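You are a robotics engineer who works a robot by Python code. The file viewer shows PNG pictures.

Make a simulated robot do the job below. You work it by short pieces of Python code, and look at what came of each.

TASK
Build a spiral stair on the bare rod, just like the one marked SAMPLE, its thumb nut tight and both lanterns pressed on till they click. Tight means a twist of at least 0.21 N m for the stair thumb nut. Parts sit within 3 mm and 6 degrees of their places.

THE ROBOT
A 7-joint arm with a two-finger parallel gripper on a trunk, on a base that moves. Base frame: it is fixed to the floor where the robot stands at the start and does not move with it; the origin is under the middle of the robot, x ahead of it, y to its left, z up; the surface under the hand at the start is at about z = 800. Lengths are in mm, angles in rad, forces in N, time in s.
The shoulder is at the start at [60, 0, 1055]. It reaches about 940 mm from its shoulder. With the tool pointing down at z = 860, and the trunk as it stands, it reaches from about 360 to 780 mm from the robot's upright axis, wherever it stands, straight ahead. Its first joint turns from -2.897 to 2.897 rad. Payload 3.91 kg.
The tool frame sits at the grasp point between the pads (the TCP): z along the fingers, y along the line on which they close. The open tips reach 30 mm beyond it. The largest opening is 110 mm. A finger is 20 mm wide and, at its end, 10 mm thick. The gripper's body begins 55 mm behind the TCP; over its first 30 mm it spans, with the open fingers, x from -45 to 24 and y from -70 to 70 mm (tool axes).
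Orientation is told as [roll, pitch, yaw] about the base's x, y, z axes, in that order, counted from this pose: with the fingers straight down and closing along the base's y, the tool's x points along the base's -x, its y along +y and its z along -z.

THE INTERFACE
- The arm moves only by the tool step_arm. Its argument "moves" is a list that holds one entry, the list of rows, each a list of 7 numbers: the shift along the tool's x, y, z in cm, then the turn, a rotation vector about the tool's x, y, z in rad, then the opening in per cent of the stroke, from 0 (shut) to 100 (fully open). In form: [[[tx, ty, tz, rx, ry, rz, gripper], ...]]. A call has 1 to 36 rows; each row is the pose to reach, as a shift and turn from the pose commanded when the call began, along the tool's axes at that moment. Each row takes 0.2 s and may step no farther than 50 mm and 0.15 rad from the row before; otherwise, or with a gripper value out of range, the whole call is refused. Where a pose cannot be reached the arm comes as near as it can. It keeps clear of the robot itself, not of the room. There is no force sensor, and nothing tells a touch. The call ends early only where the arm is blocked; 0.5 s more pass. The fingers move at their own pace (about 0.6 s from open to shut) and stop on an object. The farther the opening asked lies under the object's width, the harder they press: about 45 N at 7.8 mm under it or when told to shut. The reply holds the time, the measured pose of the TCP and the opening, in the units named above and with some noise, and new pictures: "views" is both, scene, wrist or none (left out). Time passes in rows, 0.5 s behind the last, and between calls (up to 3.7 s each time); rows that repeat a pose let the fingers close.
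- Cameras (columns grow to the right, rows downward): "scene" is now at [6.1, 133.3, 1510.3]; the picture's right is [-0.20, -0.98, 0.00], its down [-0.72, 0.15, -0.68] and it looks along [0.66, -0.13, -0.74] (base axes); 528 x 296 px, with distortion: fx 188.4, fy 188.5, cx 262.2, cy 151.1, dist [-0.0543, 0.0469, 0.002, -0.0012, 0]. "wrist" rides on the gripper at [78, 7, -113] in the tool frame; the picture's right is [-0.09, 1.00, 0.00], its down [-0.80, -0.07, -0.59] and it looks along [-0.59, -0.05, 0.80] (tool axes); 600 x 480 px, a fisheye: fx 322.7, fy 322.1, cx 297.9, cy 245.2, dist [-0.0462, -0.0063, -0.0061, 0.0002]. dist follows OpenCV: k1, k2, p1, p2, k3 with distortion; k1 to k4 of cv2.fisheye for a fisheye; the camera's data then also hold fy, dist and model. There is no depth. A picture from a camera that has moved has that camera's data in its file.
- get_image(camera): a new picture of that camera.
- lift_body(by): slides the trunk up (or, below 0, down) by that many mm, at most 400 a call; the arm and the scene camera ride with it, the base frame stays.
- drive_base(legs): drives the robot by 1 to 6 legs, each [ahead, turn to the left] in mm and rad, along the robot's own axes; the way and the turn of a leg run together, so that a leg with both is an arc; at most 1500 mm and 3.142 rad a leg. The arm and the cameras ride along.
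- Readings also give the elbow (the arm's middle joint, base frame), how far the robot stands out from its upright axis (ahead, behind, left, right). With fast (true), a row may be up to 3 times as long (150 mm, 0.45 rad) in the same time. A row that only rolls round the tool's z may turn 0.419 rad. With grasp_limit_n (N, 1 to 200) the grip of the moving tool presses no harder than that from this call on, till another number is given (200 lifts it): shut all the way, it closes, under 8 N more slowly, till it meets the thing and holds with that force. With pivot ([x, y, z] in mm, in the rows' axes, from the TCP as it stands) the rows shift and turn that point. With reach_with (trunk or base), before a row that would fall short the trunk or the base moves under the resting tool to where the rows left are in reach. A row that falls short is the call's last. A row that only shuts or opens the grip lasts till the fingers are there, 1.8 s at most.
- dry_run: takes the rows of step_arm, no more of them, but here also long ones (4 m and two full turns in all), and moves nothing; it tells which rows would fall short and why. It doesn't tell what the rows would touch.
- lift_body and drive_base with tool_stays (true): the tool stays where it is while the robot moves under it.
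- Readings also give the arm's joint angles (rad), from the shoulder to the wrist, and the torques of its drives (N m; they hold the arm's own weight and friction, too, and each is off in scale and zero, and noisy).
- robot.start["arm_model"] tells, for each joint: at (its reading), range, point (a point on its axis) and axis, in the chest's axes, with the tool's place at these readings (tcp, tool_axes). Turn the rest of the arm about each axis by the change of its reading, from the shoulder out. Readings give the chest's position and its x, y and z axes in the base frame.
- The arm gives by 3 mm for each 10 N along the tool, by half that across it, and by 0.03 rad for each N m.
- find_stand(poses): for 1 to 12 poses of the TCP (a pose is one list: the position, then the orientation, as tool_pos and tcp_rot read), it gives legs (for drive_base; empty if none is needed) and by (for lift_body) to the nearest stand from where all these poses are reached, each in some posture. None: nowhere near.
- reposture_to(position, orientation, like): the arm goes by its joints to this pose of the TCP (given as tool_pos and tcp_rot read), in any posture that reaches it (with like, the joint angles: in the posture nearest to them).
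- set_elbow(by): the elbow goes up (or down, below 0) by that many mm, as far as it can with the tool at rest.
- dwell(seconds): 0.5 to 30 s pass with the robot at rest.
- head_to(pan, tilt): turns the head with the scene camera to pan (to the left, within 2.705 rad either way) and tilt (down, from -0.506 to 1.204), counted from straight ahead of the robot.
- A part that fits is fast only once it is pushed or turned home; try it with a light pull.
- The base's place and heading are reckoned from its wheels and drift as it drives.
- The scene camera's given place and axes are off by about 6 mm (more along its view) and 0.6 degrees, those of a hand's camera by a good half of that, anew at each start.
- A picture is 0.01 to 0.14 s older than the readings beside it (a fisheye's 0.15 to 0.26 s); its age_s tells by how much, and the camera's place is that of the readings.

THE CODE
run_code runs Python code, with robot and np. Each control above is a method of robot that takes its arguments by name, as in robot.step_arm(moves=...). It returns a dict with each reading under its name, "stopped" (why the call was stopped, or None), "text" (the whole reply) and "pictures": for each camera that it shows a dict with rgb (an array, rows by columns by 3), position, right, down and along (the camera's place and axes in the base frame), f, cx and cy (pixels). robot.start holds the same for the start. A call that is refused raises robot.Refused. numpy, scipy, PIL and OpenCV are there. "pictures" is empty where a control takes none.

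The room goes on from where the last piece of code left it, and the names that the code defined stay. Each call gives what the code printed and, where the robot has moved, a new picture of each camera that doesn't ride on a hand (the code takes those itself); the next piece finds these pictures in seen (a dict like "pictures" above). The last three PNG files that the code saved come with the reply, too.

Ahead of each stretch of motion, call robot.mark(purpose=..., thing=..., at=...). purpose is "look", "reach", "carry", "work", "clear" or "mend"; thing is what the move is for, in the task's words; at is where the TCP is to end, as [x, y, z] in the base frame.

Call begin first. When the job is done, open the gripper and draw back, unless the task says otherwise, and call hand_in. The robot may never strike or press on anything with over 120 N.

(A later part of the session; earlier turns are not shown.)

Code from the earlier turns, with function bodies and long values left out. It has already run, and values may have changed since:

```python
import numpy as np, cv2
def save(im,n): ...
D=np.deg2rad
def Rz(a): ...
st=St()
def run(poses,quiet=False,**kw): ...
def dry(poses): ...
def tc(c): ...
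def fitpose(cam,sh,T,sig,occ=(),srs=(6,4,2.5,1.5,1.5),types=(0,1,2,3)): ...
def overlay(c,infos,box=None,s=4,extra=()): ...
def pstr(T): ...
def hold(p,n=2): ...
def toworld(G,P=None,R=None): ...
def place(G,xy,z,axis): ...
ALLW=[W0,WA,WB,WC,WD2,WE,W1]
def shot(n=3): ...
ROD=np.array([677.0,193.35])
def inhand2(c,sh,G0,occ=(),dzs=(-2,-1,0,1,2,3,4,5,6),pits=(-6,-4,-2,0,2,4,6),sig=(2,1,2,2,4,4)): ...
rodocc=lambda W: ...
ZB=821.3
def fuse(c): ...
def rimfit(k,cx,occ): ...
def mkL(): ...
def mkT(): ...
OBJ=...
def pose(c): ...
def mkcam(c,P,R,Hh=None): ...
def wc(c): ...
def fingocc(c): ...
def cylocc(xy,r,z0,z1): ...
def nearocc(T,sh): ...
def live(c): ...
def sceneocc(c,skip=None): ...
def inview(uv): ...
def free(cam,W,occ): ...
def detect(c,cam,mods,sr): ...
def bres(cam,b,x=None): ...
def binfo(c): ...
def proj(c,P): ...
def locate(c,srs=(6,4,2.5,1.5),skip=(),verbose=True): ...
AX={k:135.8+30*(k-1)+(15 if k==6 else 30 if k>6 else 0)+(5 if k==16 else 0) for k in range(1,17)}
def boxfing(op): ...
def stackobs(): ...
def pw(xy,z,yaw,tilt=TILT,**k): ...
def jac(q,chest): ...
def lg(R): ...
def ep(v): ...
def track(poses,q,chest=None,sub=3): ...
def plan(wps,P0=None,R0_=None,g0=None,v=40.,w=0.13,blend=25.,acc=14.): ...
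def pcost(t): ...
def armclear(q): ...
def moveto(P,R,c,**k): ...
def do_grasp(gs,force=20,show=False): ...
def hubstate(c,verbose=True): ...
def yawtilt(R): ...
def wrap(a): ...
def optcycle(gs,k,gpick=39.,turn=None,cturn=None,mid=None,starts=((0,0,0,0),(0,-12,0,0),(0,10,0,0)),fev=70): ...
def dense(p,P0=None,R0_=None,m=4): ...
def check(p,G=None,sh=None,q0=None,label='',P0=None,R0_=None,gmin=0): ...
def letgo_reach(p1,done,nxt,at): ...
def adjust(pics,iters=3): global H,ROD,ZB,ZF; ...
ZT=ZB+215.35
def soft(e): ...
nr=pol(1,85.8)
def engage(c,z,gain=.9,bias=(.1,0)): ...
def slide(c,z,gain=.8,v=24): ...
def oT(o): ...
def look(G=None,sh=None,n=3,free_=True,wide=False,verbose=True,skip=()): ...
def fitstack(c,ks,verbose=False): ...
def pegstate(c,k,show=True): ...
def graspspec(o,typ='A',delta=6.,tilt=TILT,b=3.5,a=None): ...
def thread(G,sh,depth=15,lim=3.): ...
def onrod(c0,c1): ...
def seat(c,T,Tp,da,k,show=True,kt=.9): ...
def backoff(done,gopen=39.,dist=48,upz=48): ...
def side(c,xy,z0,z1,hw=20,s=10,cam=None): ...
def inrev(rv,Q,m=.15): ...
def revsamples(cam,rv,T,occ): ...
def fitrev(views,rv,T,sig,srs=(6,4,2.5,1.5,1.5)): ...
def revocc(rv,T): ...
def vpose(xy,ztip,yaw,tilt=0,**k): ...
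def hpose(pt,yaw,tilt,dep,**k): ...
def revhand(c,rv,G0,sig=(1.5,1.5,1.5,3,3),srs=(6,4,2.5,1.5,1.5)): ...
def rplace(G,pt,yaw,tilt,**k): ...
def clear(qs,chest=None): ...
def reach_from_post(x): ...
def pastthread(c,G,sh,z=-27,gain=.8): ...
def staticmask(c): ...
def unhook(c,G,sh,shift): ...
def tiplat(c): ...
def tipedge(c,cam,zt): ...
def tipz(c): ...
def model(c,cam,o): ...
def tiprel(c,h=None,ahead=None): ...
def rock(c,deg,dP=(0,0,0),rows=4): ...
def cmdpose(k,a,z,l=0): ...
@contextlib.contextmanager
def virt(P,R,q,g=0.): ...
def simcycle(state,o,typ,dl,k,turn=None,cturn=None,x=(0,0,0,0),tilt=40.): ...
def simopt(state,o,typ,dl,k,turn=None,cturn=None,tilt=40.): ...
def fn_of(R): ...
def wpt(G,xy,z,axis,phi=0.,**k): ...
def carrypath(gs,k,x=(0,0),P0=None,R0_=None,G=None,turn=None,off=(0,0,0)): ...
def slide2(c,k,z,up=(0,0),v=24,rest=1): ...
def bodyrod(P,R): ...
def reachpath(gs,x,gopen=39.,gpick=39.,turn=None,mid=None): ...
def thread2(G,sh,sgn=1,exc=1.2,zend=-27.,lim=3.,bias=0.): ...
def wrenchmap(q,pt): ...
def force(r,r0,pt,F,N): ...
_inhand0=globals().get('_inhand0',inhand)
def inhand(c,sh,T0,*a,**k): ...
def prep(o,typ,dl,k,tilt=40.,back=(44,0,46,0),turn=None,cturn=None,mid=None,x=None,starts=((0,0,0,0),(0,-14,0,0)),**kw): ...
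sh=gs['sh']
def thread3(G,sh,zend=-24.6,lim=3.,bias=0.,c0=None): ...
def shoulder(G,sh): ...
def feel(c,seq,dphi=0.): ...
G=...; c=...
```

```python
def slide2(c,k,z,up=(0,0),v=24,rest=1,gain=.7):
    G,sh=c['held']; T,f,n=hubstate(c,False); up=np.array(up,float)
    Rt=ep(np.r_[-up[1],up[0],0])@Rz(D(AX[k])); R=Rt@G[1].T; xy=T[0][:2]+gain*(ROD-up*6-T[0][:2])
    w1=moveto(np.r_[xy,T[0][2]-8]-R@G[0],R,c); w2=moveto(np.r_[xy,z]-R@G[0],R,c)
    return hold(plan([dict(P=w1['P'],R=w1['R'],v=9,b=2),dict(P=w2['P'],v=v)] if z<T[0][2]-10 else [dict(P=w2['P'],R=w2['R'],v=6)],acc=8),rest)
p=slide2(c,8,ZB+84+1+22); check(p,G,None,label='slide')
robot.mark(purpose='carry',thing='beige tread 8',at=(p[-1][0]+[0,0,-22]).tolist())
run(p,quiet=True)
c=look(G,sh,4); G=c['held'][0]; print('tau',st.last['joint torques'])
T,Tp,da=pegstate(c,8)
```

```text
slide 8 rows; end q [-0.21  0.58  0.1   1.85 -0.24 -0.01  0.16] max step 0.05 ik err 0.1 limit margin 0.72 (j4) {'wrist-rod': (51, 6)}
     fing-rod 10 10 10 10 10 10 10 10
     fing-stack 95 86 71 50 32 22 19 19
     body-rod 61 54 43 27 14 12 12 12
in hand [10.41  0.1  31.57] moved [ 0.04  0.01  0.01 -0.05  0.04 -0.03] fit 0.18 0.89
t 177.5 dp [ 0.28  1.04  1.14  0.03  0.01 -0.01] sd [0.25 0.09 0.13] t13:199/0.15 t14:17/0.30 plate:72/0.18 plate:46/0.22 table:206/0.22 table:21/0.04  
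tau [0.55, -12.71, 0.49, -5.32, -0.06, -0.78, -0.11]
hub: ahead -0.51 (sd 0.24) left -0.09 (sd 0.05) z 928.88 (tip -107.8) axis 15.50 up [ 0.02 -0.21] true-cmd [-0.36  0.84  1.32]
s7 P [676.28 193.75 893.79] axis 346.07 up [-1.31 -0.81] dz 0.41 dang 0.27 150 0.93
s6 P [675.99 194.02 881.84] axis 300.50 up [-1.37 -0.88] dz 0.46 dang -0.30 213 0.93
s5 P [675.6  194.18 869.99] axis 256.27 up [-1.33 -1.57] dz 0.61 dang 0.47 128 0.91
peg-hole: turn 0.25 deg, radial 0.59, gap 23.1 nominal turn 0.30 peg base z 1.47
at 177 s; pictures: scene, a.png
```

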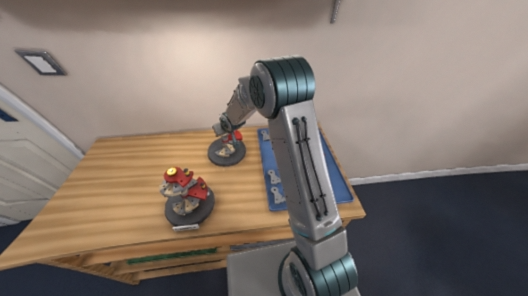

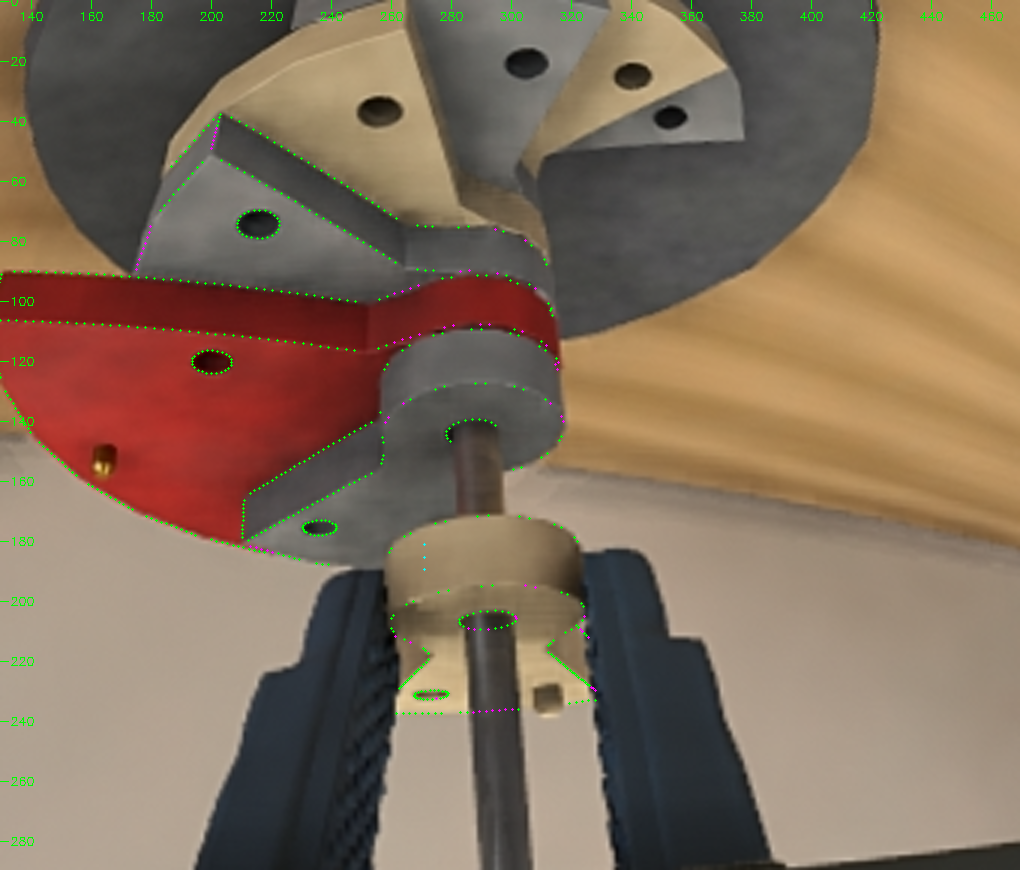

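```python
c2=seat(c,T,Tp,da,8,kt=.7)
print(st.last['joint angles'])
g_=graspspec('t4','B',-20,41.5); g_['back']=(52,0,52,0)
for xx in ((0,0),(0,-12),(0,-20),(0,-28),(-10,-15),(10,-15),(0,10)):
    p1=reachpath(g_,xx); t=track(p1,st.last['joint angles']); print(xx,len(p1),t[-1].round(2),'step %.2f'%np.abs(np.diff(t[:,:7],axis=0)).max(),'min|q6| %.2f'%np.abs(t[:,5]).min(),round(min(armclear(q) for q in t)))
```

```text
s7 P [675.96 193.92 893.75] axis 345.83 up [-1.   -0.58] dz 0.37 dang 0.03 72 0.96
seated (b 1.4) P [675.74 193.68 905.98] axis 15.94 up [-1.13 -0.59] gap at hub 0.23, hole-peg [-0.02 -0.04  0.34] moved in hand [ 0.48  0.01 -0.13 -0.    0.    0.  ] 0.9 tau [0.19, -10.94, -1.07, -4.69, 0.11, -0.5, -0.09]
good
[-0.223, 0.62, 0.077, 1.874, -0.225, -0.098, 0.15]
(0, 0) 28 [ 0.75  1.52  1.38  1.51 -0.93  1.83 -2.2   0.  ] step 0.29 min|q6| 0.02 149
(0, -12) 29 [ 0.73  1.45  1.3   1.51 -0.86  1.77 -2.25  0.  ] step 0.25 min|q6| 0.01 149
(0, -20) 29 [ 0.72  1.4   1.24  1.51 -0.82  1.73 -2.29  0.  ] step 0.24 min|q6| 0.01 149
(0, -28) 30 [ 0.7   1.35  1.18  1.51 -0.77  1.69 -2.33  0.  ] step 0.21 min|q6| 0.02 149
(-10, -15) 29 [ 0.73  1.43  1.27  1.51 -0.84  1.75 -2.27  0.  ] step 0.25 min|q6| 0.00 149
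(10, -15) 29 [ 0.73  1.43  1.28  1.51 -0.85  1.76 -2.26  0.  ] step 0.25 min|q6| 0.01 149
(0, 10) 29 [ 0.76  1.58  1.45  1.51 -0.98  1.89 -2.16  0.  ] step 0.29 min|q6| 0.04 149
at 179 s; pictures: scene, b.png
```

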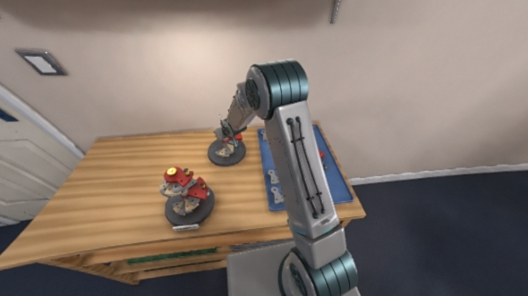

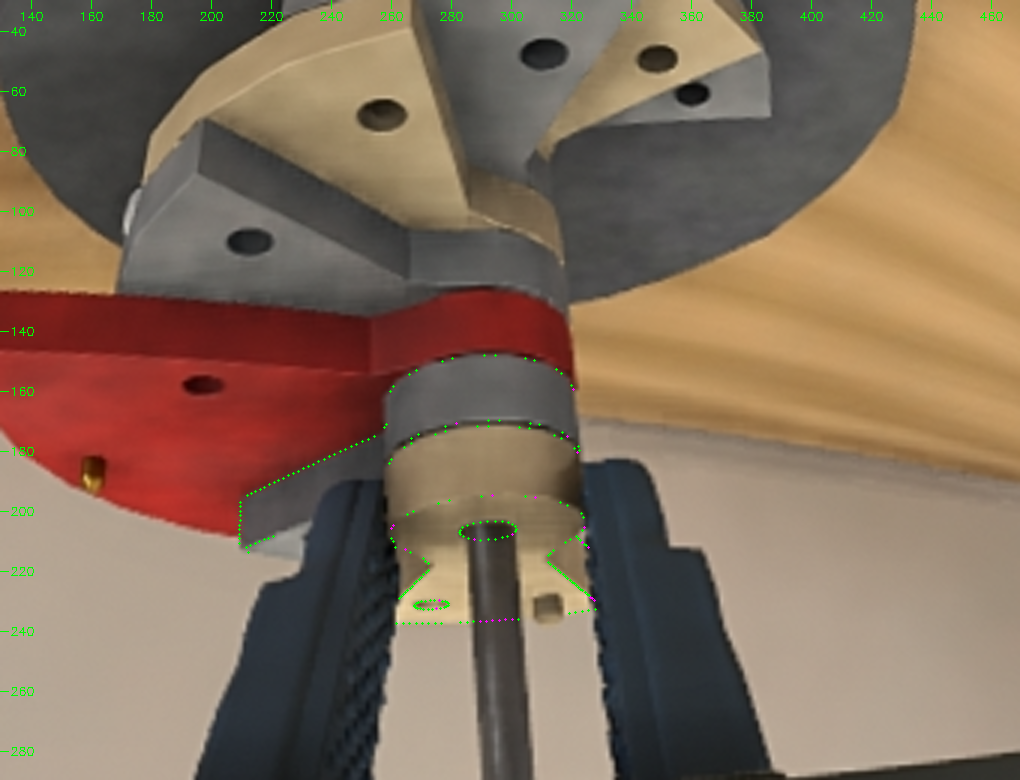

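```python
print(nr)
gs,p1=prep('t4','B',-18,9,tilt=41.5,x=(0,-20,0,0),back=(52,0,52,0),gpick=33.,shift=np.r_[-.4*nr,0])
print(track(p1,st.last['joint angles'])[::2].round(2))
```

```text
[0.0732382  0.99731448]
reach 29 rows; end q [ 0.71  1.4   1.24  1.51 -0.83  1.75 -2.31] max step 0.24 ik err 1.1 limit margin 0.24 (j6) {'wrist-rod': (51, 0)}
     fing-rod 16 16 16 19 32 43 50 56 63 70 76 84 91 . . . . . . . . . . . . . . . .
     fing-stack 2 3 5 21 44 57 55 54 53 53 54 55 58 62 66 70 75 82 90 . . . . . . . . . .
     fing-tray 85 86 92 . . . . . . . . . . 96 92 87 82 76 70 65 59 54 49 44 39 34 24 9 2
     body-rod 14 15 22 38 58 71 76 81 85 89 93 98 . . . . . . . . . . . . . . . . .
every row is in reach
carry 25 rows; end q [ 0.2   0.47  0.59  1.74 -0.34  0.29  0.05] max step 0.24 ik err 1.3 limit margin 0.25 (j6) {}
     fing-rod . . . . . . . . . . . . . . . 93 85 80 75 69 50 30 23 18 14
     fing-tray -11 -3 17 37 49 61 73 85 97 . . . . . . . . . . . . . . . .
     body-tray 21 31 52 72 84 96 . . . . . . . . . . . . . . . . . . .
     held-rod . . . . . . . . . . . . . 95 79 63 48 34 24 21 20 20 19 15 12
     held-tray -11 -7 14 34 46 58 69 81 93 . . . . . . . . . . . . . . . .
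down 6 rows; end q [-0.01  0.62  0.32  1.84 -0.41 -0.    0.13] max step 0.08 ik err 0.2 limit margin 0.72 (j4) {'wrist-rod': (50, 5)}
     fing-rod 12 12 12 12 12 12
     fing-stack . 94 61 29 10 3
     body-rod 84 69 43 17 13 13
[[-0.23  0.63  0.07  1.87 -0.22 -0.09  0.15  0.  ]
 [-0.22  0.55  0.08  1.93 -0.23 -0.08  0.15  0.06]
 [-0.09  0.44  0.21  2.03 -0.29 -0.04  0.13  0.24]
 [ 0.36  0.52  0.67  2.02 -0.47  0.09 -0.06  1.15]
 [ 0.62  0.67  0.96  1.98 -0.55  0.29 -0.33  0.61]
 [ 0.74  0.8   1.11  1.92 -0.59  0.51 -0.59  0.28]
 [ 0.78  0.9   1.19  1.86 -0.62  0.73 -0.83  0.17]
 [ 0.79  0.99  1.23  1.8  -0.64  0.92 -1.07  0.15]
 [ 0.8   1.08  1.26  1.73 -0.64  1.1  -1.31  0.16]
 [ 0.8   1.16  1.28  1.67 -0.65  1.27 -1.55  0.15]
 [ 0.78  1.24  1.29  1.6  -0.67  1.44 -1.77  0.14]
 [ 0.75  1.29  1.29  1.55 -0.7   1.6  -1.99  0.13]
 [ 0.73  1.34  1.28  1.52 -0.76  1.73 -2.2   0.13]
 [ 0.71  1.37  1.26  1.52 -0.8   1.77 -2.3   0.01]
 [ 0.71  1.4   1.24  1.51 -0.83  1.75 -2.31  0.  ]]
at 179 s; pictures: scene
```

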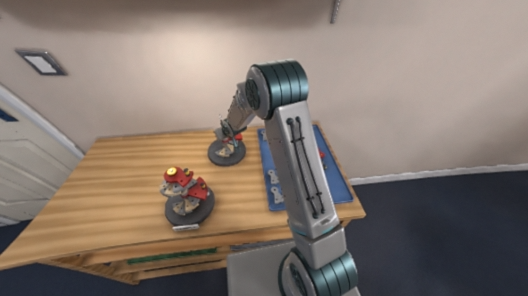

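```python
def pre(gs):
    c=look(); T,i=fitpose(wc(c),gs['sh'],oT(gs['o']),[1,1,.3,.05,.05,1],sceneocc(c,gs['o']),srs=(3,2,1.5)); print(pstr(T),i['mad'],i['inl'],'true-cmd',(pose(c)[0]-st.P).round(2), np.round(yawtilt(pose(c)[1]),1),np.round(yawtilt(st.R),1))
    save(overlay(c,binfo(c),box=(0,0,600,320),s=2),'g.png'); return c
letgo_reach(p1,'beige tread 8','grey tread 9',gs['P'])
c=pre(gs)
```

```text
t 185.5 pos [507.1  -0.5 853.5] err [ 0.8  0.3 -0.4] rot err [0.14 0.08 0.07] open 36.9 stopped None
   q [0.71, 1.407, 1.25, 1.511, -0.836, 1.752, -2.307] tau [0.29, -14.7, 12.1, -1.8, 0.36, 0.62, -0.07] chest [1.0, 0.1, 1055.1]
t 185.5 dp [-2.98  0.08  0.26  0.04 -0.02  0.  ] sd [0.2  0.1  0.11] t1:113/0.19 t2:197/0.18 t4:162/0.19 t5:219/0.15 t6:202/0.16 BAD ['splate']
P [493.13   1.09 804.46] axis 190.81 up [0.03 0.01] 0.16 0.97 true-cmd [-3.36  0.3   0.34] [172.7  41.6] [172.6  41.5]
at 186 s; pictures: scene, g.png
```

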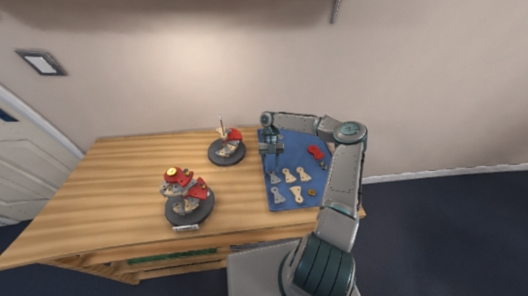

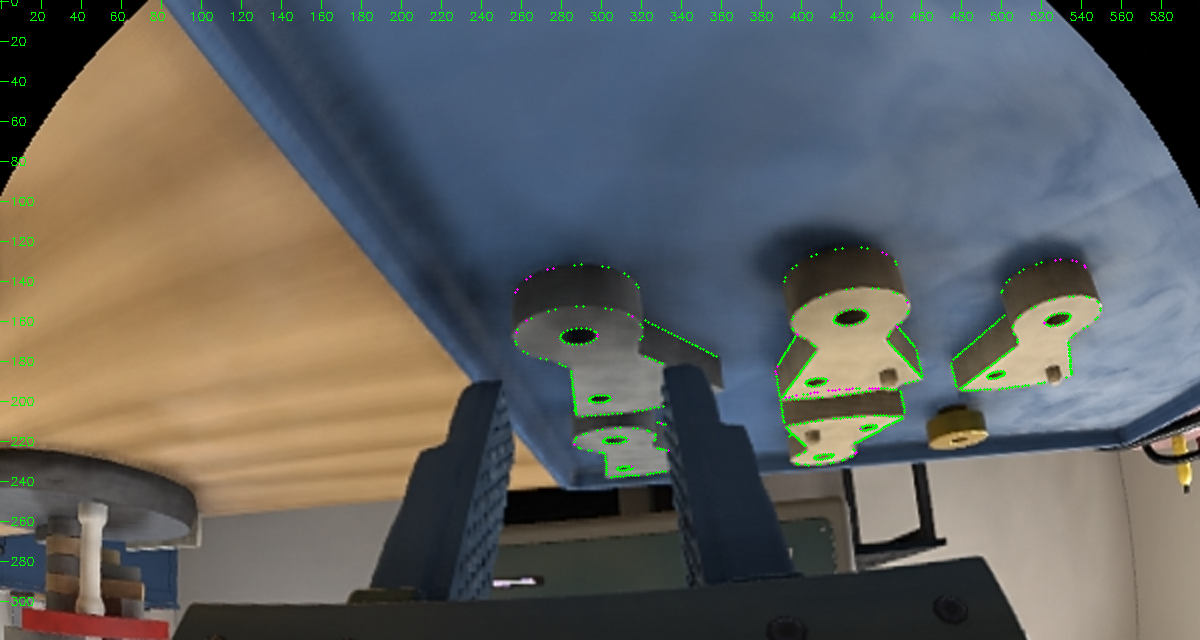

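```python
def grasp_and_plan(gs,name,off=(.5,.3,1.),force=32,x=None):
    Tm=oT(gs['o']); robot.mark(purpose='reach',thing=name,at=gs['P'].tolist())
    G=do_grasp(gs,force,show=False); sh=gs['sh']
    c=look(G,sh,4,verbose=False); G=c['held'][0]; T=toworld(G,*pose(c)); f,n=fn_of(st.R); print('held minus map: f %.2f n %.2f z %.2f'%((T[0]-Tm[0])@f,(T[0]-Tm[0])@n,(T[0]-Tm[0])[2]),'b',(G[1].T@(np.array([10,0,30.])-G[0])).round(2))
    save(overlay(c,[c['hi']],box=(180,110,420,290),s=3),'h.png')
    p2=carrypath(gs,gs['k'],gs['x'][2:] if x is None else x,G=G,turn=gs['cturn'],off=np.array(off)); check(p2,G,sh,label='carry'); dry(p2); return G,sh,p2
G,sh,p2=grasp_and_plan(gs,'grey tread 9')
```

```text
t 185.5 dp [-2.98  0.07  0.26  0.04 -0.01  0.  ] sd [0.2  0.1  0.11] t1:113/0.18 t2:195/0.18 t4:162/0.19 t5:219/0.16 t6:202/0.16 BAD ['splate']
t4 seen P [493.14   1.09 804.47] axis 190.82 up [0.02 0.  ] map [492.53   0.99 804.31 190.56] 0.16 0.97 true-cmd [-3.36  0.3   0.34]
opening 30.4
in hand [ 9.5   0.38 32.42] moved [ 0.69  0.6   2.03  0.6  -0.15 -0.48] fit 0.22 0.92
held minus map: f -1.88 n 0.45 z 0.73 b [-1.57  0.11  1.32]
carry 25 rows; end q [ 0.2   0.47  0.59  1.75 -0.37  0.29  0.08] max step 0.24 ik err 1.3 limit margin 0.23 (j6) {}
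     fing-rod . . . . . . . . . . . . . . . 93 85 79 74 68 48 27 21 15 12
     fing-tray -11 -4 17 37 49 61 72 84 95 . . . . . . . . . . . . . . . .
     body-tray 21 31 52 72 84 95 . . . . . . . . . . . . . . . . . . .
     held-rod . . . . . . . . . . . . . 94 77 62 47 34 24 21 20 20 19 15 12
     held-tray -11 -5 16 35 47 59 71 82 94 . . . . . . . . . . . . . . . .
every row is in reach
at 187 s; pictures: scene, h.png
```

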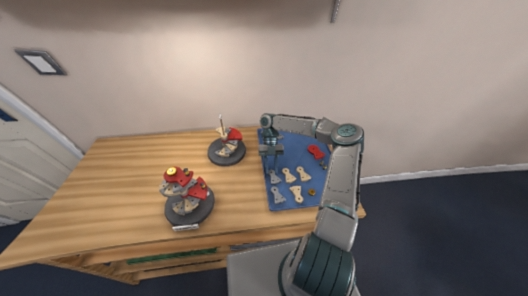

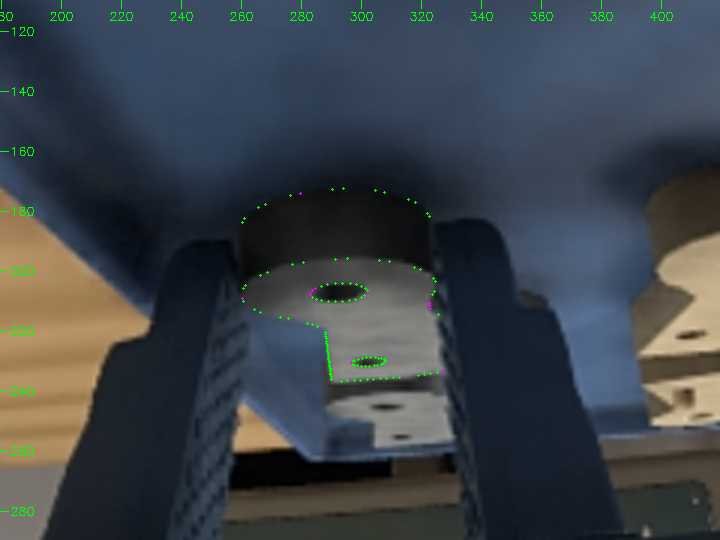

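```python
st.Gref=None
def inhand(c,sh,T0,*a,**k):
    T,i=_inhand0(c,sh,T0,*a,**k)
    if st.Gref is not None:
        cp=tc(c)['position']; ray=(T[0]-cp)/np.linalg.norm(T[0]-cp); s=(st.Gref[0]-T[0])@st.Gref[1]/(ray@st.Gref[1]); i['s']=s
        T=(T[0]+s*ray,T[1])
    return T,i
def fixdepth(c,Tm,wraw=0.):
    G,sh=c['held']; P,R=pose(c); T=toworld(G,P,R); f,n=fn_of(R); cp=tc(c)['position']; ray=(G[0]-cp)/np.linalg.norm(G[0]-cp); rw=R@ray
    sz=(Tm[0]-T[0])[2]/rw[2]; sf=(Tm[0]-T[0])@f/(rw@f); s=(1-wraw)*.5*(sz+sf); print('depth by floor %.2f, by map %.2f -> %.2f'%(sz,sf,s))
    G=(G[0]+s*ray,G[1]); st.Gref=(G[0].copy(),R.T@f); c['held']=(G,sh); return G
def grasp_and_plan(gs,name,off=(.5,.3,1.),force=32,x=None,wraw=0.):
    Tm=oT(gs['o']); robot.mark(purpose='reach',thing=name,at=gs['P'].tolist()); st.Gref=None
    G=do_grasp(gs,force,show=False); sh=gs['sh']
    c=look(G,sh,4,verbose=False); G=fixdepth(c,Tm,wraw); print('b',(G[1].T@(np.array([10,0,30.])-G[0])).round(2),G[0].round(2))
    save(overlay(c,[c['hi']],box=(180,110,420,290),s=3),'h.png')
    p2=carrypath(gs,gs['k'],gs['x'][2:] if x is None else x,G=G,turn=gs['cturn'],off=np.array(off)); check(p2,G,sh,label='carry'); dry(p2); return G,sh,p2
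c=look(G,sh,4); G=fixdepth(c,oT('t4')); print(G[0].round(2))
p2=carrypath(gs,9,(0,0),G=G,off=np.array([.5,.8,1.])); check(p2,G,sh,label='carry')
robot.mark(purpose='carry',thing='grey tread 9',at=place(G,ROD,ZB+96,AX[9])[0].tolist())
run(hold(p2,1))
c=look(G,sh,5); G=c['held'][0]; T,f,n=hubstate(c); print('tau',st.last['joint torques'],'raw shift',c['hi'].get('s'))
save(overlay(c,[c['hi']]+binfo(c),box=(0,0,600,320),s=2),'a.png')
```

```text
in hand [ 9.24  0.33 33.06] moved [ 1.   -0.39 -0.47  0.06  0.04  0.01] fit 0.18 0.95
t 187.0 dp [-2.53  0.07 -0.81  0.06 -0.01  0.01] sd [0.27 0.14 0.13] t1:98/0.19 t2:188/0.20 t5:210/0.14 t6:203/0.22 BAD ['splate']
depth by floor 0.91, by map 0.99 -> 0.95
[ 8.83  0.27 33.92]
carry 25 rows; end q [ 0.2   0.46  0.6   1.76 -0.37  0.29  0.07] max step 0.24 ik err 1.3 limit margin 0.23 (j6) {}
     fing-rod . . . . . . . . . . . . . . . 94 87 81 76 70 50 29 22 16 13
     fing-tray -11 -4 17 37 49 61 72 84 96 . . . . . . . . . . . . . . . .
     body-tray 21 31 52 72 84 95 . . . . . . . . . . . . . . . . . . .
     held-rod . . . . . . . . . . . . . 94 78 62 47 34 24 21 20 20 19 15 12
     held-tray -11 -6 15 35 47 58 70 82 94 . . . . . . . . . . . . . . . .
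t 192.4 pos [ 661.2  185.3 1072.5] err [ 0.  -0.6  1.1] rot err [-0.13  0.24  0.18] open 30.4 stopped None
   q [0.206, 0.466, 0.599, 1.756, -0.361, 0.291, 0.058] tau [-0.37, -11.26, 3.64, -6.75, -0.07, -0.8, -0.06] chest [-0.8, 0.2, 1054.7]
in hand [ 9.    0.13 34.11] moved [-0.51  0.05 -0.04 -0.2  -0.08 -0.48] fit 0.21 0.98
t 192.4 dp [ 0.08  1.63  0.9  -0.06  0.01  0.01] sd [0.31 0.14 0.24] t13:54/0.21 plate:26/0.28 plate:120/0.16 table:247/0.26 table:41/0.06  
hub: ahead -0.29 (sd 0.31) left 0.66 (sd 0.08) z 1041.52 (tip +4.8) axis 45.53 up [0.01 0.23] true-cmd [-0.    1.4   1.61]
tau [-0.37, -11.26, 3.64, -6.75, -0.07, -0.8, -0.06] raw shift 0.5474803477061158
at 192 s; pictures: scene, a.png
```

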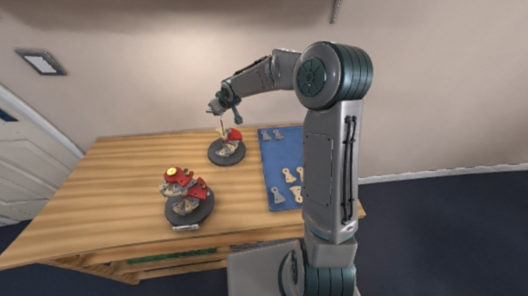

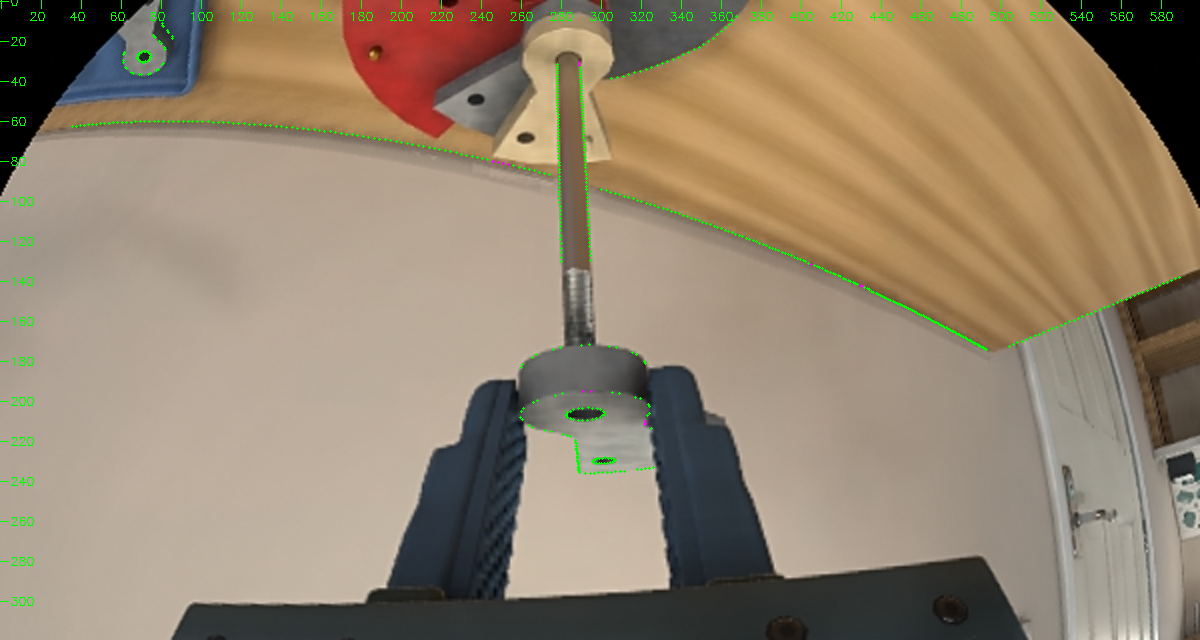

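```python
def onto(c0,bias=(0,0),zend=-18.5,lim=3.):
    G,sh=c0['held']; T,f,n=hubstate(c0,False); h=T[0][2]-ZT
    assert np.linalg.norm(T[0][:2]-ROD)<lim and c0['hi']['inl']>.75 and h>1.5 and np.sqrt(np.diag(c0['cov']))[:3].max()<.55
    e=np.r_[ROD-T[0][:2],0]; bb=np.r_[bias[0]*f+bias[1]*n,0]; st.r0=st.last
    run(hold([(st.P+e+bb*k+[0,0,z-h],st.R,st.g) for z,k in ((h-1,.3),(.7,.5),(-3,.7),(-9,1),(-15,1),(zend,1))],1),quiet=True)
    c=look(G,sh,6,verbose=False); G=c['held'][0]; T,f,n=hubstate(c); onrod(c0,c); st.r0=st.last
    try: print('h',tiprel(c,ahead=0.)[1],'vs',round(ZT+.4-T[0][2],2),'lat',tiplat(c))
    except Exception as ex: print(ex)
    save(overlay(c,[c['hi']],box=(240,140,340,260),s=5),'t.png'); return c,G
c,G=onto(c,(.2,-.5))
```

```text
hub: ahead 0.07 (sd 0.28) left -0.59 (sd 0.07) z 1018.39 (tip -18.3) axis 45.58 up [0.13 0.24] true-cmd [-0.03  1.25  1.79]
held back by 0.18 slip [-0.   -0.   -0.    0.04  0.03  0.01] tau [-0.34, -12.0, 3.09, -6.32, -0.07, -0.98, -0.04]
h 18.73 vs 18.74 lat (np.float64(-0.2143770884449373), np.float64(3.443644666131607))
at 194 s; pictures: scene, t.png
```

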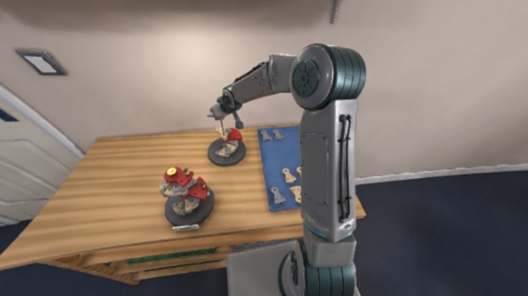

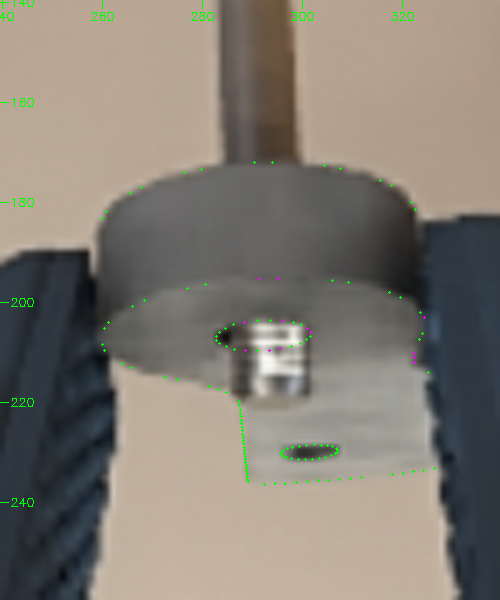

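```python
def over(c,da=None,dl=None,zend=-24.8):
    G,sh=c['held']; T,f,n=hubstate(c,False); e=ROD-T[0][:2]; da=e@f if da is None else da; dl=e@n if dl is None else dl
    e=np.r_[da*f+dl*n,0]; h=T[0][2]-ZT
    run(hold([(st.P+e*k+[0,0,z-h],st.R,st.g) for z,k in ((h-1.2,.8),(-21.5,1),(-23,1),(zend,1))],1),quiet=True)
    return shoulder(G,sh)
c,G,ok=over(c,0.,.55)
```

```text
hub: ahead 0.02 (sd 0.28) left -0.79 (sd 0.07) z 1014.14 (tip -22.6) axis 45.43 up [-0.45  0.01] true-cmd [0.01 0.57 3.93]
rod above the underside 23.01 lat (np.float64(-0.39529902410812556), np.float64(3.3331695348904122))
force (array([1. , 0.2, 5.1]), array([-0.39, -0.09, -0.37, -0.15, -0.02,  0.31,  0.02])) fit 0.85 [ 9.03  0.01 34.15]
NOT PAST
at 195 s; pictures: scene, t.png
```

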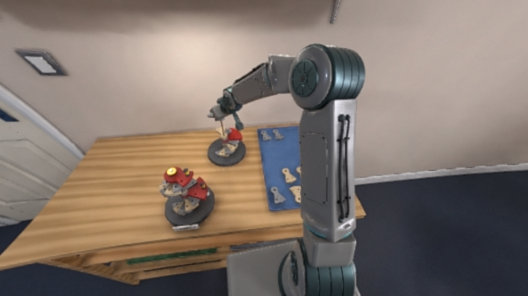

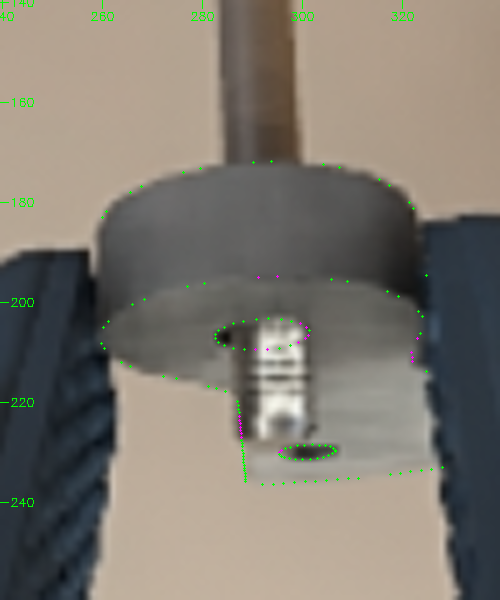

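```python
robot.mark(purpose='work',thing='grey tread 9',at=(st.P+[0,0,-2]).tolist())
c,G,ok=feel(c,[(.1,.6,3.0,0),(.3,1.2,3.6,0),(.4,1.7,2.4,0),(.4,2.2,1.4,0),(.4,2.0,0,0),(.3,1.4,-1.6,0)])
```

```text
hub: ahead 0.10 (sd 0.29) left 0.70 (sd 0.07) z 1014.03 (tip -22.7) axis 45.28 up [-0.95 -0.02] true-cmd [-0.49  0.53  5.3 ]
rod above the underside 23.09 lat (np.float64(0.9333168435150212), np.float64(3.6121833112909916))
force (array([ 0.7, -2.8,  6.3]), array([ 0.5 ,  0.33,  0.67, -0.28,  0.03,  0.58, -0.1 ])) fit 0.89 [ 9.04  0.08 34.15]
NOT PAST
at 197 s; pictures: scene, t.png
```

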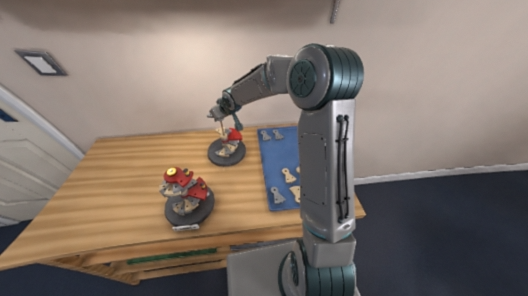

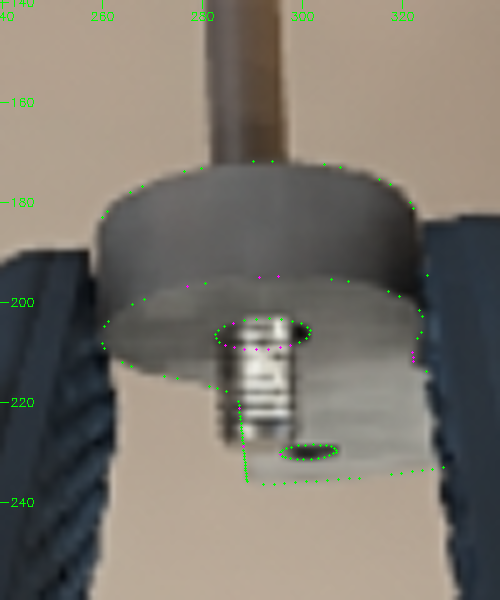

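```python
c,G,ok=feel(c,[(0,-.8,2.0,0),(0,-1.6,2.2,0),(0,-2.3,2.0,0),(0,-3.0,1.8,0),(0,-3.5,1.5,0),(0,-2.2,.8,0),(0,-1.1,-.6,0)])
```

```text
hub: ahead 0.23 (sd 0.28) left 0.61 (sd 0.07) z 1014.09 (tip -22.6) axis 45.72 up [-0.85 -0.18] true-cmd [-0.78  1.32  5.95]
rod above the underside 23.11 lat (np.float64(0.3947099885664289), np.float64(3.8939501107206467))
force (array([1. , 0.9, 8.1]), array([-0.62, -0.15, -0.62, -0.21,  0.05,  0.43,  0.05])) fit 0.88 [ 9.02  0.12 34.14]
NOT PAST
at 198 s; pictures: scene, t.png
```

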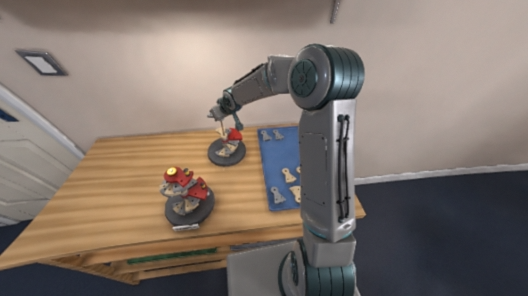

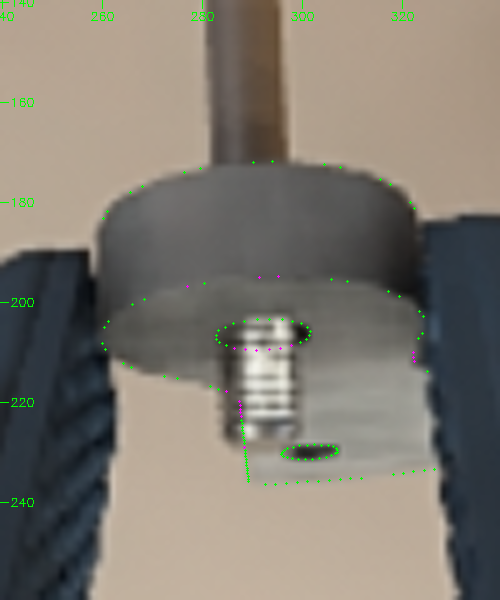

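```python
c,G,ok=feel(c,[(.5,-.2,4.5,.3),(1.5,-.4,6.5,.8),(2.3,-.4,6.5,1),(2.5,-.4,4,1),(2.5,-.4,1.5,1),(1.8,-.3,-.8,1)],3.3)
```

```text
hub: ahead 0.65 (sd 0.27) left -0.23 (sd 0.07) z 1007.05 (tip -29.7) axis 46.53 up [2.46 2.01] true-cmd [-1.39  0.51 -0.08]
rod above the underside 29.98 lat (np.float64(0.1677859470680949), np.float64(3.375308559981156))
force (array([-1.9, -0.4,  0.4]), array([ 0.33,  0.17,  0.38, -0.06,  0.01,  0.12, -0.02])) fit 0.74 [ 9.02  0.03 34.14]
passed
at 200 s; pictures: scene, t.png
```

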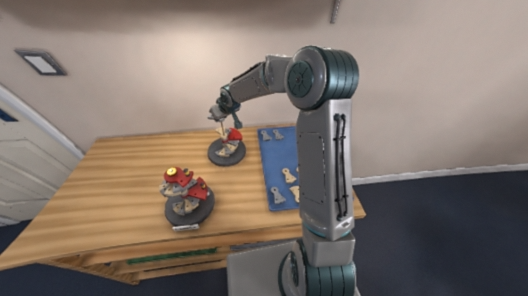

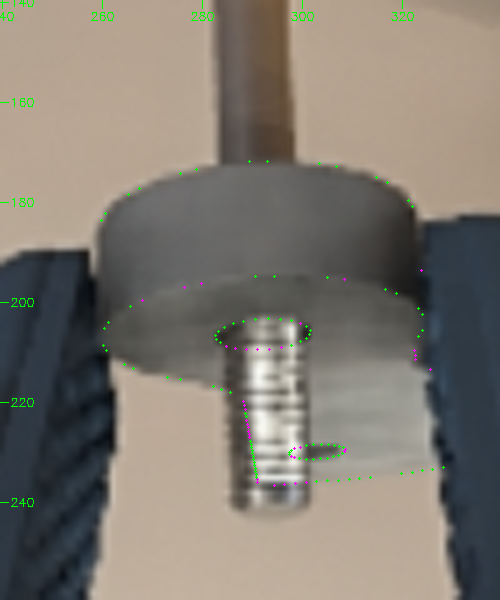

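```python
def look(G=None,sh=None,n=3,free_=True,wide=False,verbose=True,skip=()):
    c=shot(n); c['free']=free_
    if G is not None:
        T0=toworld(G,*fuse(c)); occ=[cylocc(ROD,6.,T0[0][2]+13,ZT+2.5)] if np.linalg.norm(T0[0][:2]-ROD)<8 and T0[0][2]+13<ZT else []
        if wide: G,i=inhand2(c,sh,G,occ=occ,dzs=(-1,0,1,2,3,4,5),pits=(-4,-2,0,2,4))
        else: G,i=inhand(c,sh,G,srs=(4,3,2,1.5),occ=occ)
        if i['inl']<.75 and not wide: G,i=inhand2(c,sh,G,occ=occ)
        c['held']=(G,sh); c['hi']=i
        if verbose: print('in hand',G[0].round(2),'moved',i['x'].round(2),'fit',i['mad'],i['inl'])
    locate(c,verbose=verbose,skip=tuple(skip)+tuple(o for o in OBJ if 'lev' in OBJ[o])); return c
Gprev=[cc['held'][0] for cc in ALLW if cc['t']>192 and cc.get('held')][0]
st.Gref=(st.Gref[0]-.5*st.Gref[1],st.Gref[1])
c=look(Gprev,sh,4); G=c['held'][0]; T,f,n=hubstate(c)
p=slide2(c,9,ZB+96+1+22); p=[(P_-np.r_[f,0]*1.3*min(1,(j+1)/2),R_,g_) for j,(P_,R_,g_) in enumerate(p)]; check(p,G,None,label='slide')
robot.mark(purpose='carry',thing='grey tread 9',at=(p[-1][0]+[0,0,-22]).tolist())
run(p,quiet=True)
c=look(G,sh,4); G=c['held'][0]; print('tau',st.last['joint torques'])
T,Tp,da=pegstate(c,9)
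```

```text
in hand [ 9.27  0.13 33.66] moved [-0.28  0.07  0.07 -0.23 -0.09  0.08] fit 0.23 0.91
t 199.9 dp [-0.47  1.19  0.33 -0.05  0.04 -0.02] sd [0.27 0.12 0.19] t13:112/0.13 plate:34/0.17 plate:102/0.20 table:232/0.22 table:38/0.08  
hub: ahead 0.16 (sd 0.27) left -0.12 (sd 0.07) z 1007.28 (tip -29.4) axis 45.36 up [2.66 1.94] true-cmd [-1.39  0.51 -0.07]
slide 9 rows; end q [ 0.05  0.59  0.38  1.84 -0.42  0.04  0.12] max step 0.05 ik err 0.0 limit margin 0.72 (j4) {'wrist-rod': (57, 7)}
     fing-rod 10 10 10 10 10 10 10 10 10
     body-rod 62 60 57 49 35 24 17 16 16
in hand [ 9.21  0.1  33.59] moved [-0.06 -0.    0.12 -0.09  0.22 -0.08] fit 0.22 0.95
t 201.8 dp [ 0.19  1.21  1.7  -0.09  0.01  0.02] sd [0.24 0.12 0.13] t13:105/0.20 plate:58/0.15 plate:43/0.21 table:196/0.26 table:35/0.05  
tau [-0.1, -13.3, 3.24, -5.66, 0.04, -0.85, -0.03]
hub: ahead 0.32 (sd 0.24) left -0.01 (sd 0.06) z 941.69 (tip -95.0) axis 45.76 up [0.   0.37] true-cmd [-0.08  1.38  1.14]
s8 P [676.14 193.95 906.34] axis 15.86 up [0.19 1.2 ] dz 0.95 dang 0.06 158 0.89
s7 P [676.06 193.83 894.57] axis 346.02 up [0.54 0.83] dz 1.19 dang 0.22 134 0.96
s6 P [675.72 193.97 881.86] axis 300.54 up [-0.96 -0.45] dz 0.48 dang -0.26 215 0.95
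peg-hole: turn 0.10 deg, radial 0.15, gap 23.4 nominal turn 0.04 peg base z 0.33
at 202 s; pictures: scene, a.png
```

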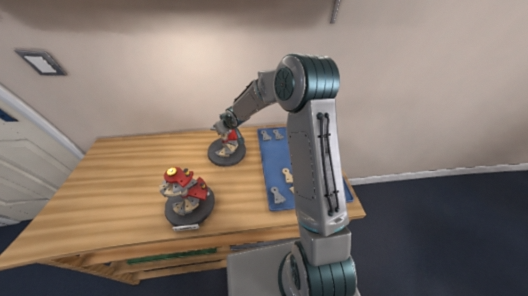

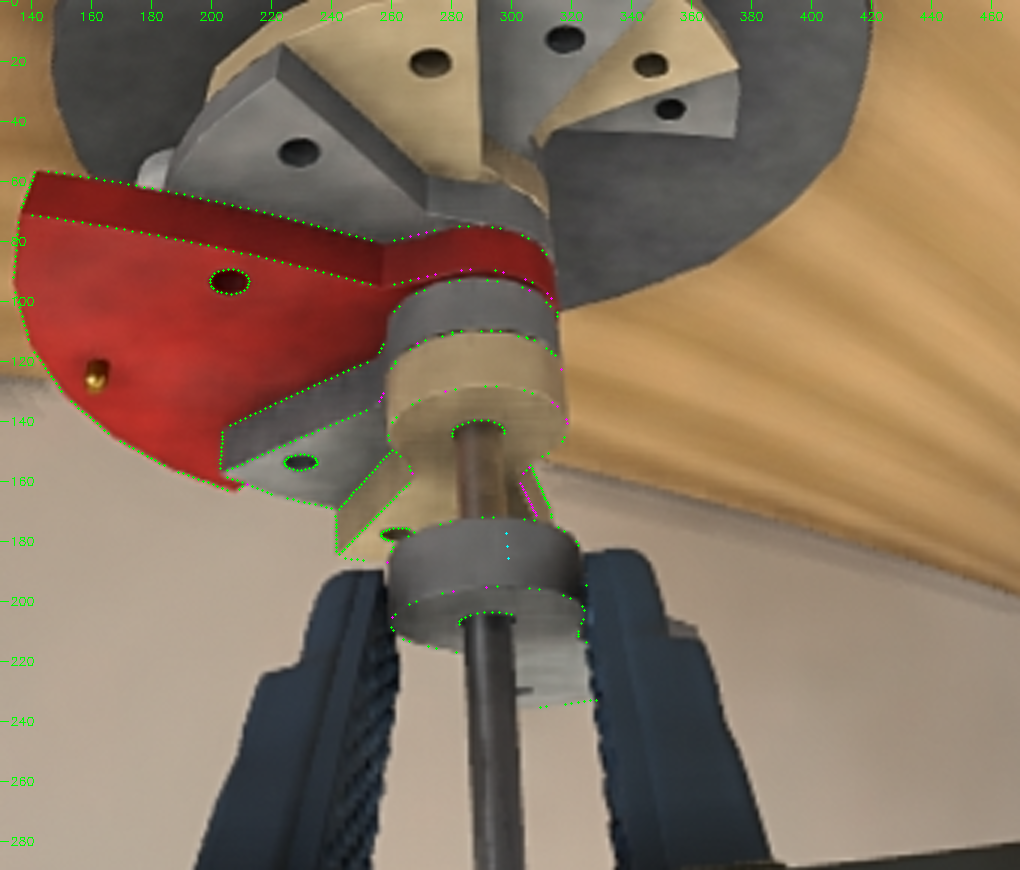

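```python
c2=seat(c,T,Tp,da,9,kt=.7)
print(st.last['joint angles'])
for o in ('t5','t6'):
  g_=graspspec(o,'B',-18,41.); g_['back']=(50,0,50,0)
  for xx in ((0,0),(0,-12),(0,-22)):
    p1=reachpath(g_,xx); t=track(p1,st.last['joint angles']); print(o,xx,len(p1),t[-1].round(2),'step %.2f'%np.abs(np.diff(t[:,:7],axis=0)).max(),'min|q6| %.2f'%np.abs(t[:,5]).min(),round(min(armclear(q) for q in t)))
```

```text
s8 P [675.83 194.27 905.96] axis 16.76 up [ 0.13 -0.35] dz 0.58 dang 0.96 41 0.9
seated (b 2.2) P [676.07 194.05 918.06] axis 45.12 up [-0.22  0.61] gap at hub -0.28, hole-peg [ 0.2  -0.67  0.26] moved in hand [-0.04 -0.13  0.   -0.26  0.08 -0.64] 0.84 tau [0.08, -12.43, 3.06, -4.92, -0.03, -0.71, -0.12]
good
[-0.002, 0.62, 0.323, 1.85, -0.414, -0.007, 0.115]
t5 (0, 0) 28 [ 0.85  1.49  1.35  1.51 -0.97  1.87 -2.35  0.  ] step 0.23 min|q6| 0.00 172
t5 (0, -12) 28 [ 0.84  1.43  1.28  1.51 -0.92  1.82 -2.39  0.  ] step 0.21 min|q6| 0.00 172
t5 (0, -22) 28 [ 0.82  1.38  1.22  1.51 -0.88  1.78 -2.42  0.  ] step 0.19 min|q6| 0.00 172
t6 (0, 0) 28 [ 0.95  1.48  1.34  1.47 -1.03  1.93 -2.48  0.  ] step 0.24 min|q6| 0.00 172
t6 (0, -12) 28 [ 0.93  1.43  1.27  1.47 -0.98  1.88 -2.51  0.  ] step 0.22 min|q6| 0.00 172
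t6 (0, -22) 28 [ 0.92  1.38  1.21  1.47 -0.93  1.84 -2.55  0.  ] step 0.20 min|q6| 0.00 172
at 203 s; pictures: scene, b.png
```

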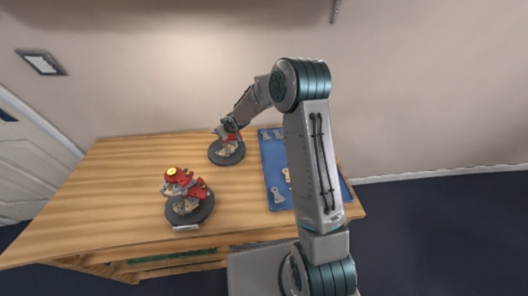

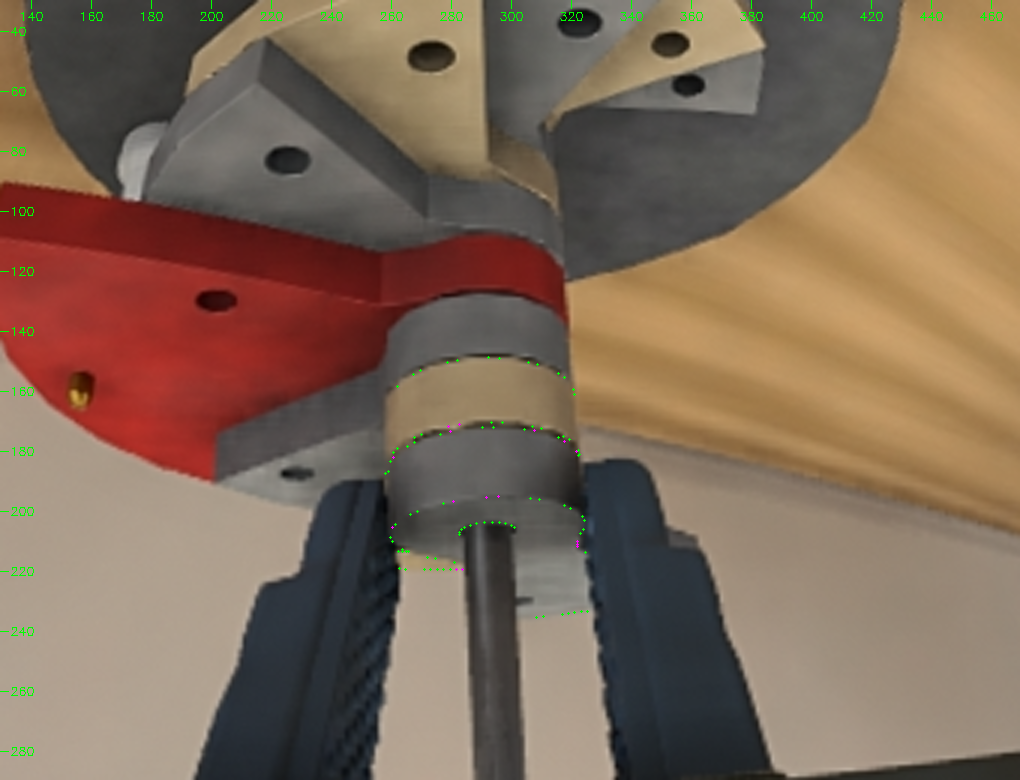

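```python
OBJ['s9']['x'][3]=45.7; PHI=3.3
gs,p1=prep('t6','B',-12,10,tilt=40.,x=(0,-22,0,0),back=(50,0,50,0))
```

```text
reach 29 rows; end q [ 0.9   1.37  1.21  1.5  -0.98  1.84 -2.61] max step 0.19 ik err 1.0 limit margin 0.14 (j6) {'wrist-rod': (51, 0)}
     fing-rod 16 16 16 20 33 47 60 72 84 97 . . . . . . . . . . . . . . . . . . .
     fing-stack 2 4 6 22 46 59 64 65 66 68 70 74 81 89 . . . . . . . . . . . . . . .
     fing-tray . . . . . . . . . . . . . . 98 92 86 80 73 67 61 55 50 44 39 34 24 9 2
     body-rod 14 15 22 39 62 76 85 94 . . . . . . . . . . . . . . . . . . . . .
every row is in reach
carry 21 rows; end q [ 0.52  0.82  1.11  1.48 -0.34  0.75 -0.68] max step 0.14 ik err 0.4 limit margin 0.14 (j6) {}
     fing-rod . . . . . . . . . . . . . . 82 69 50 31 23 18 13
     fing-tray -11 -3 18 40 55 70 85 . . . . . . . . . . . . . .
     held-rod . . . . . . . . . . . . 98 71 46 24 17 18 17 15 12
     held-tray -11 -7 15 37 52 67 82 97 . . . . . . . . . . . . .
down 6 rows; end q [ 0.53  0.97  1.03  1.62 -0.41  0.49 -0.73] max step 0.08 ik err 0.1 limit margin 0.95 (j4) {'wrist-rod': (50, 5)}
     fing-rod 11 11 11 11 11 11
     fing-stack . 84 54 26 9 2
     body-rod 85 70 46 22 10 10
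at 203 s; pictures: scene
```

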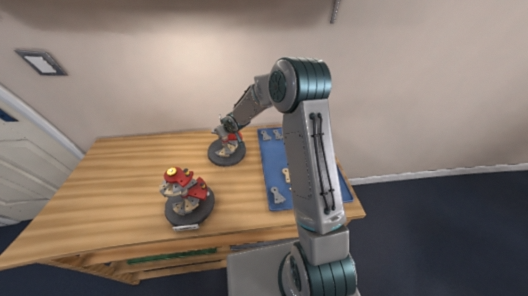

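```python
letgo_reach(p1,'grey tread 9','beige tread 10',gs['P'])
c=pre(gs)
```

```text
t 209.8 pos [ 496.9 -136.9  854.8] err [ 1.1 -1.1  0.6] rot err [-0.13 -0.12  0.11] open 42.5 stopped None
   q [0.888, 1.333, 1.162, 1.497, -0.946, 1.808, -2.639] tau [-0.31, -14.91, 11.34, -2.37, 0.25, 0.85, -0.08] chest [0.5, -0.3, 1056.4]
t 209.8 dp [-3.3  -1.06  0.81 -0.03 -0.    0.07] sd [0.27 0.12 0.15] t1:170/0.19 t2:89/0.18 t5:160/0.21 t6:149/0.21 splate:19/0.27 BAD ['T']
P [ 483.14 -135.63  804.49] axis 190.86 up [0.05 0.01] 0.18 0.95 true-cmd [-3.16 -1.65  0.98] [178.9  39.9] [178.8  40. ]
at 210 s; pictures: scene, g.png
```

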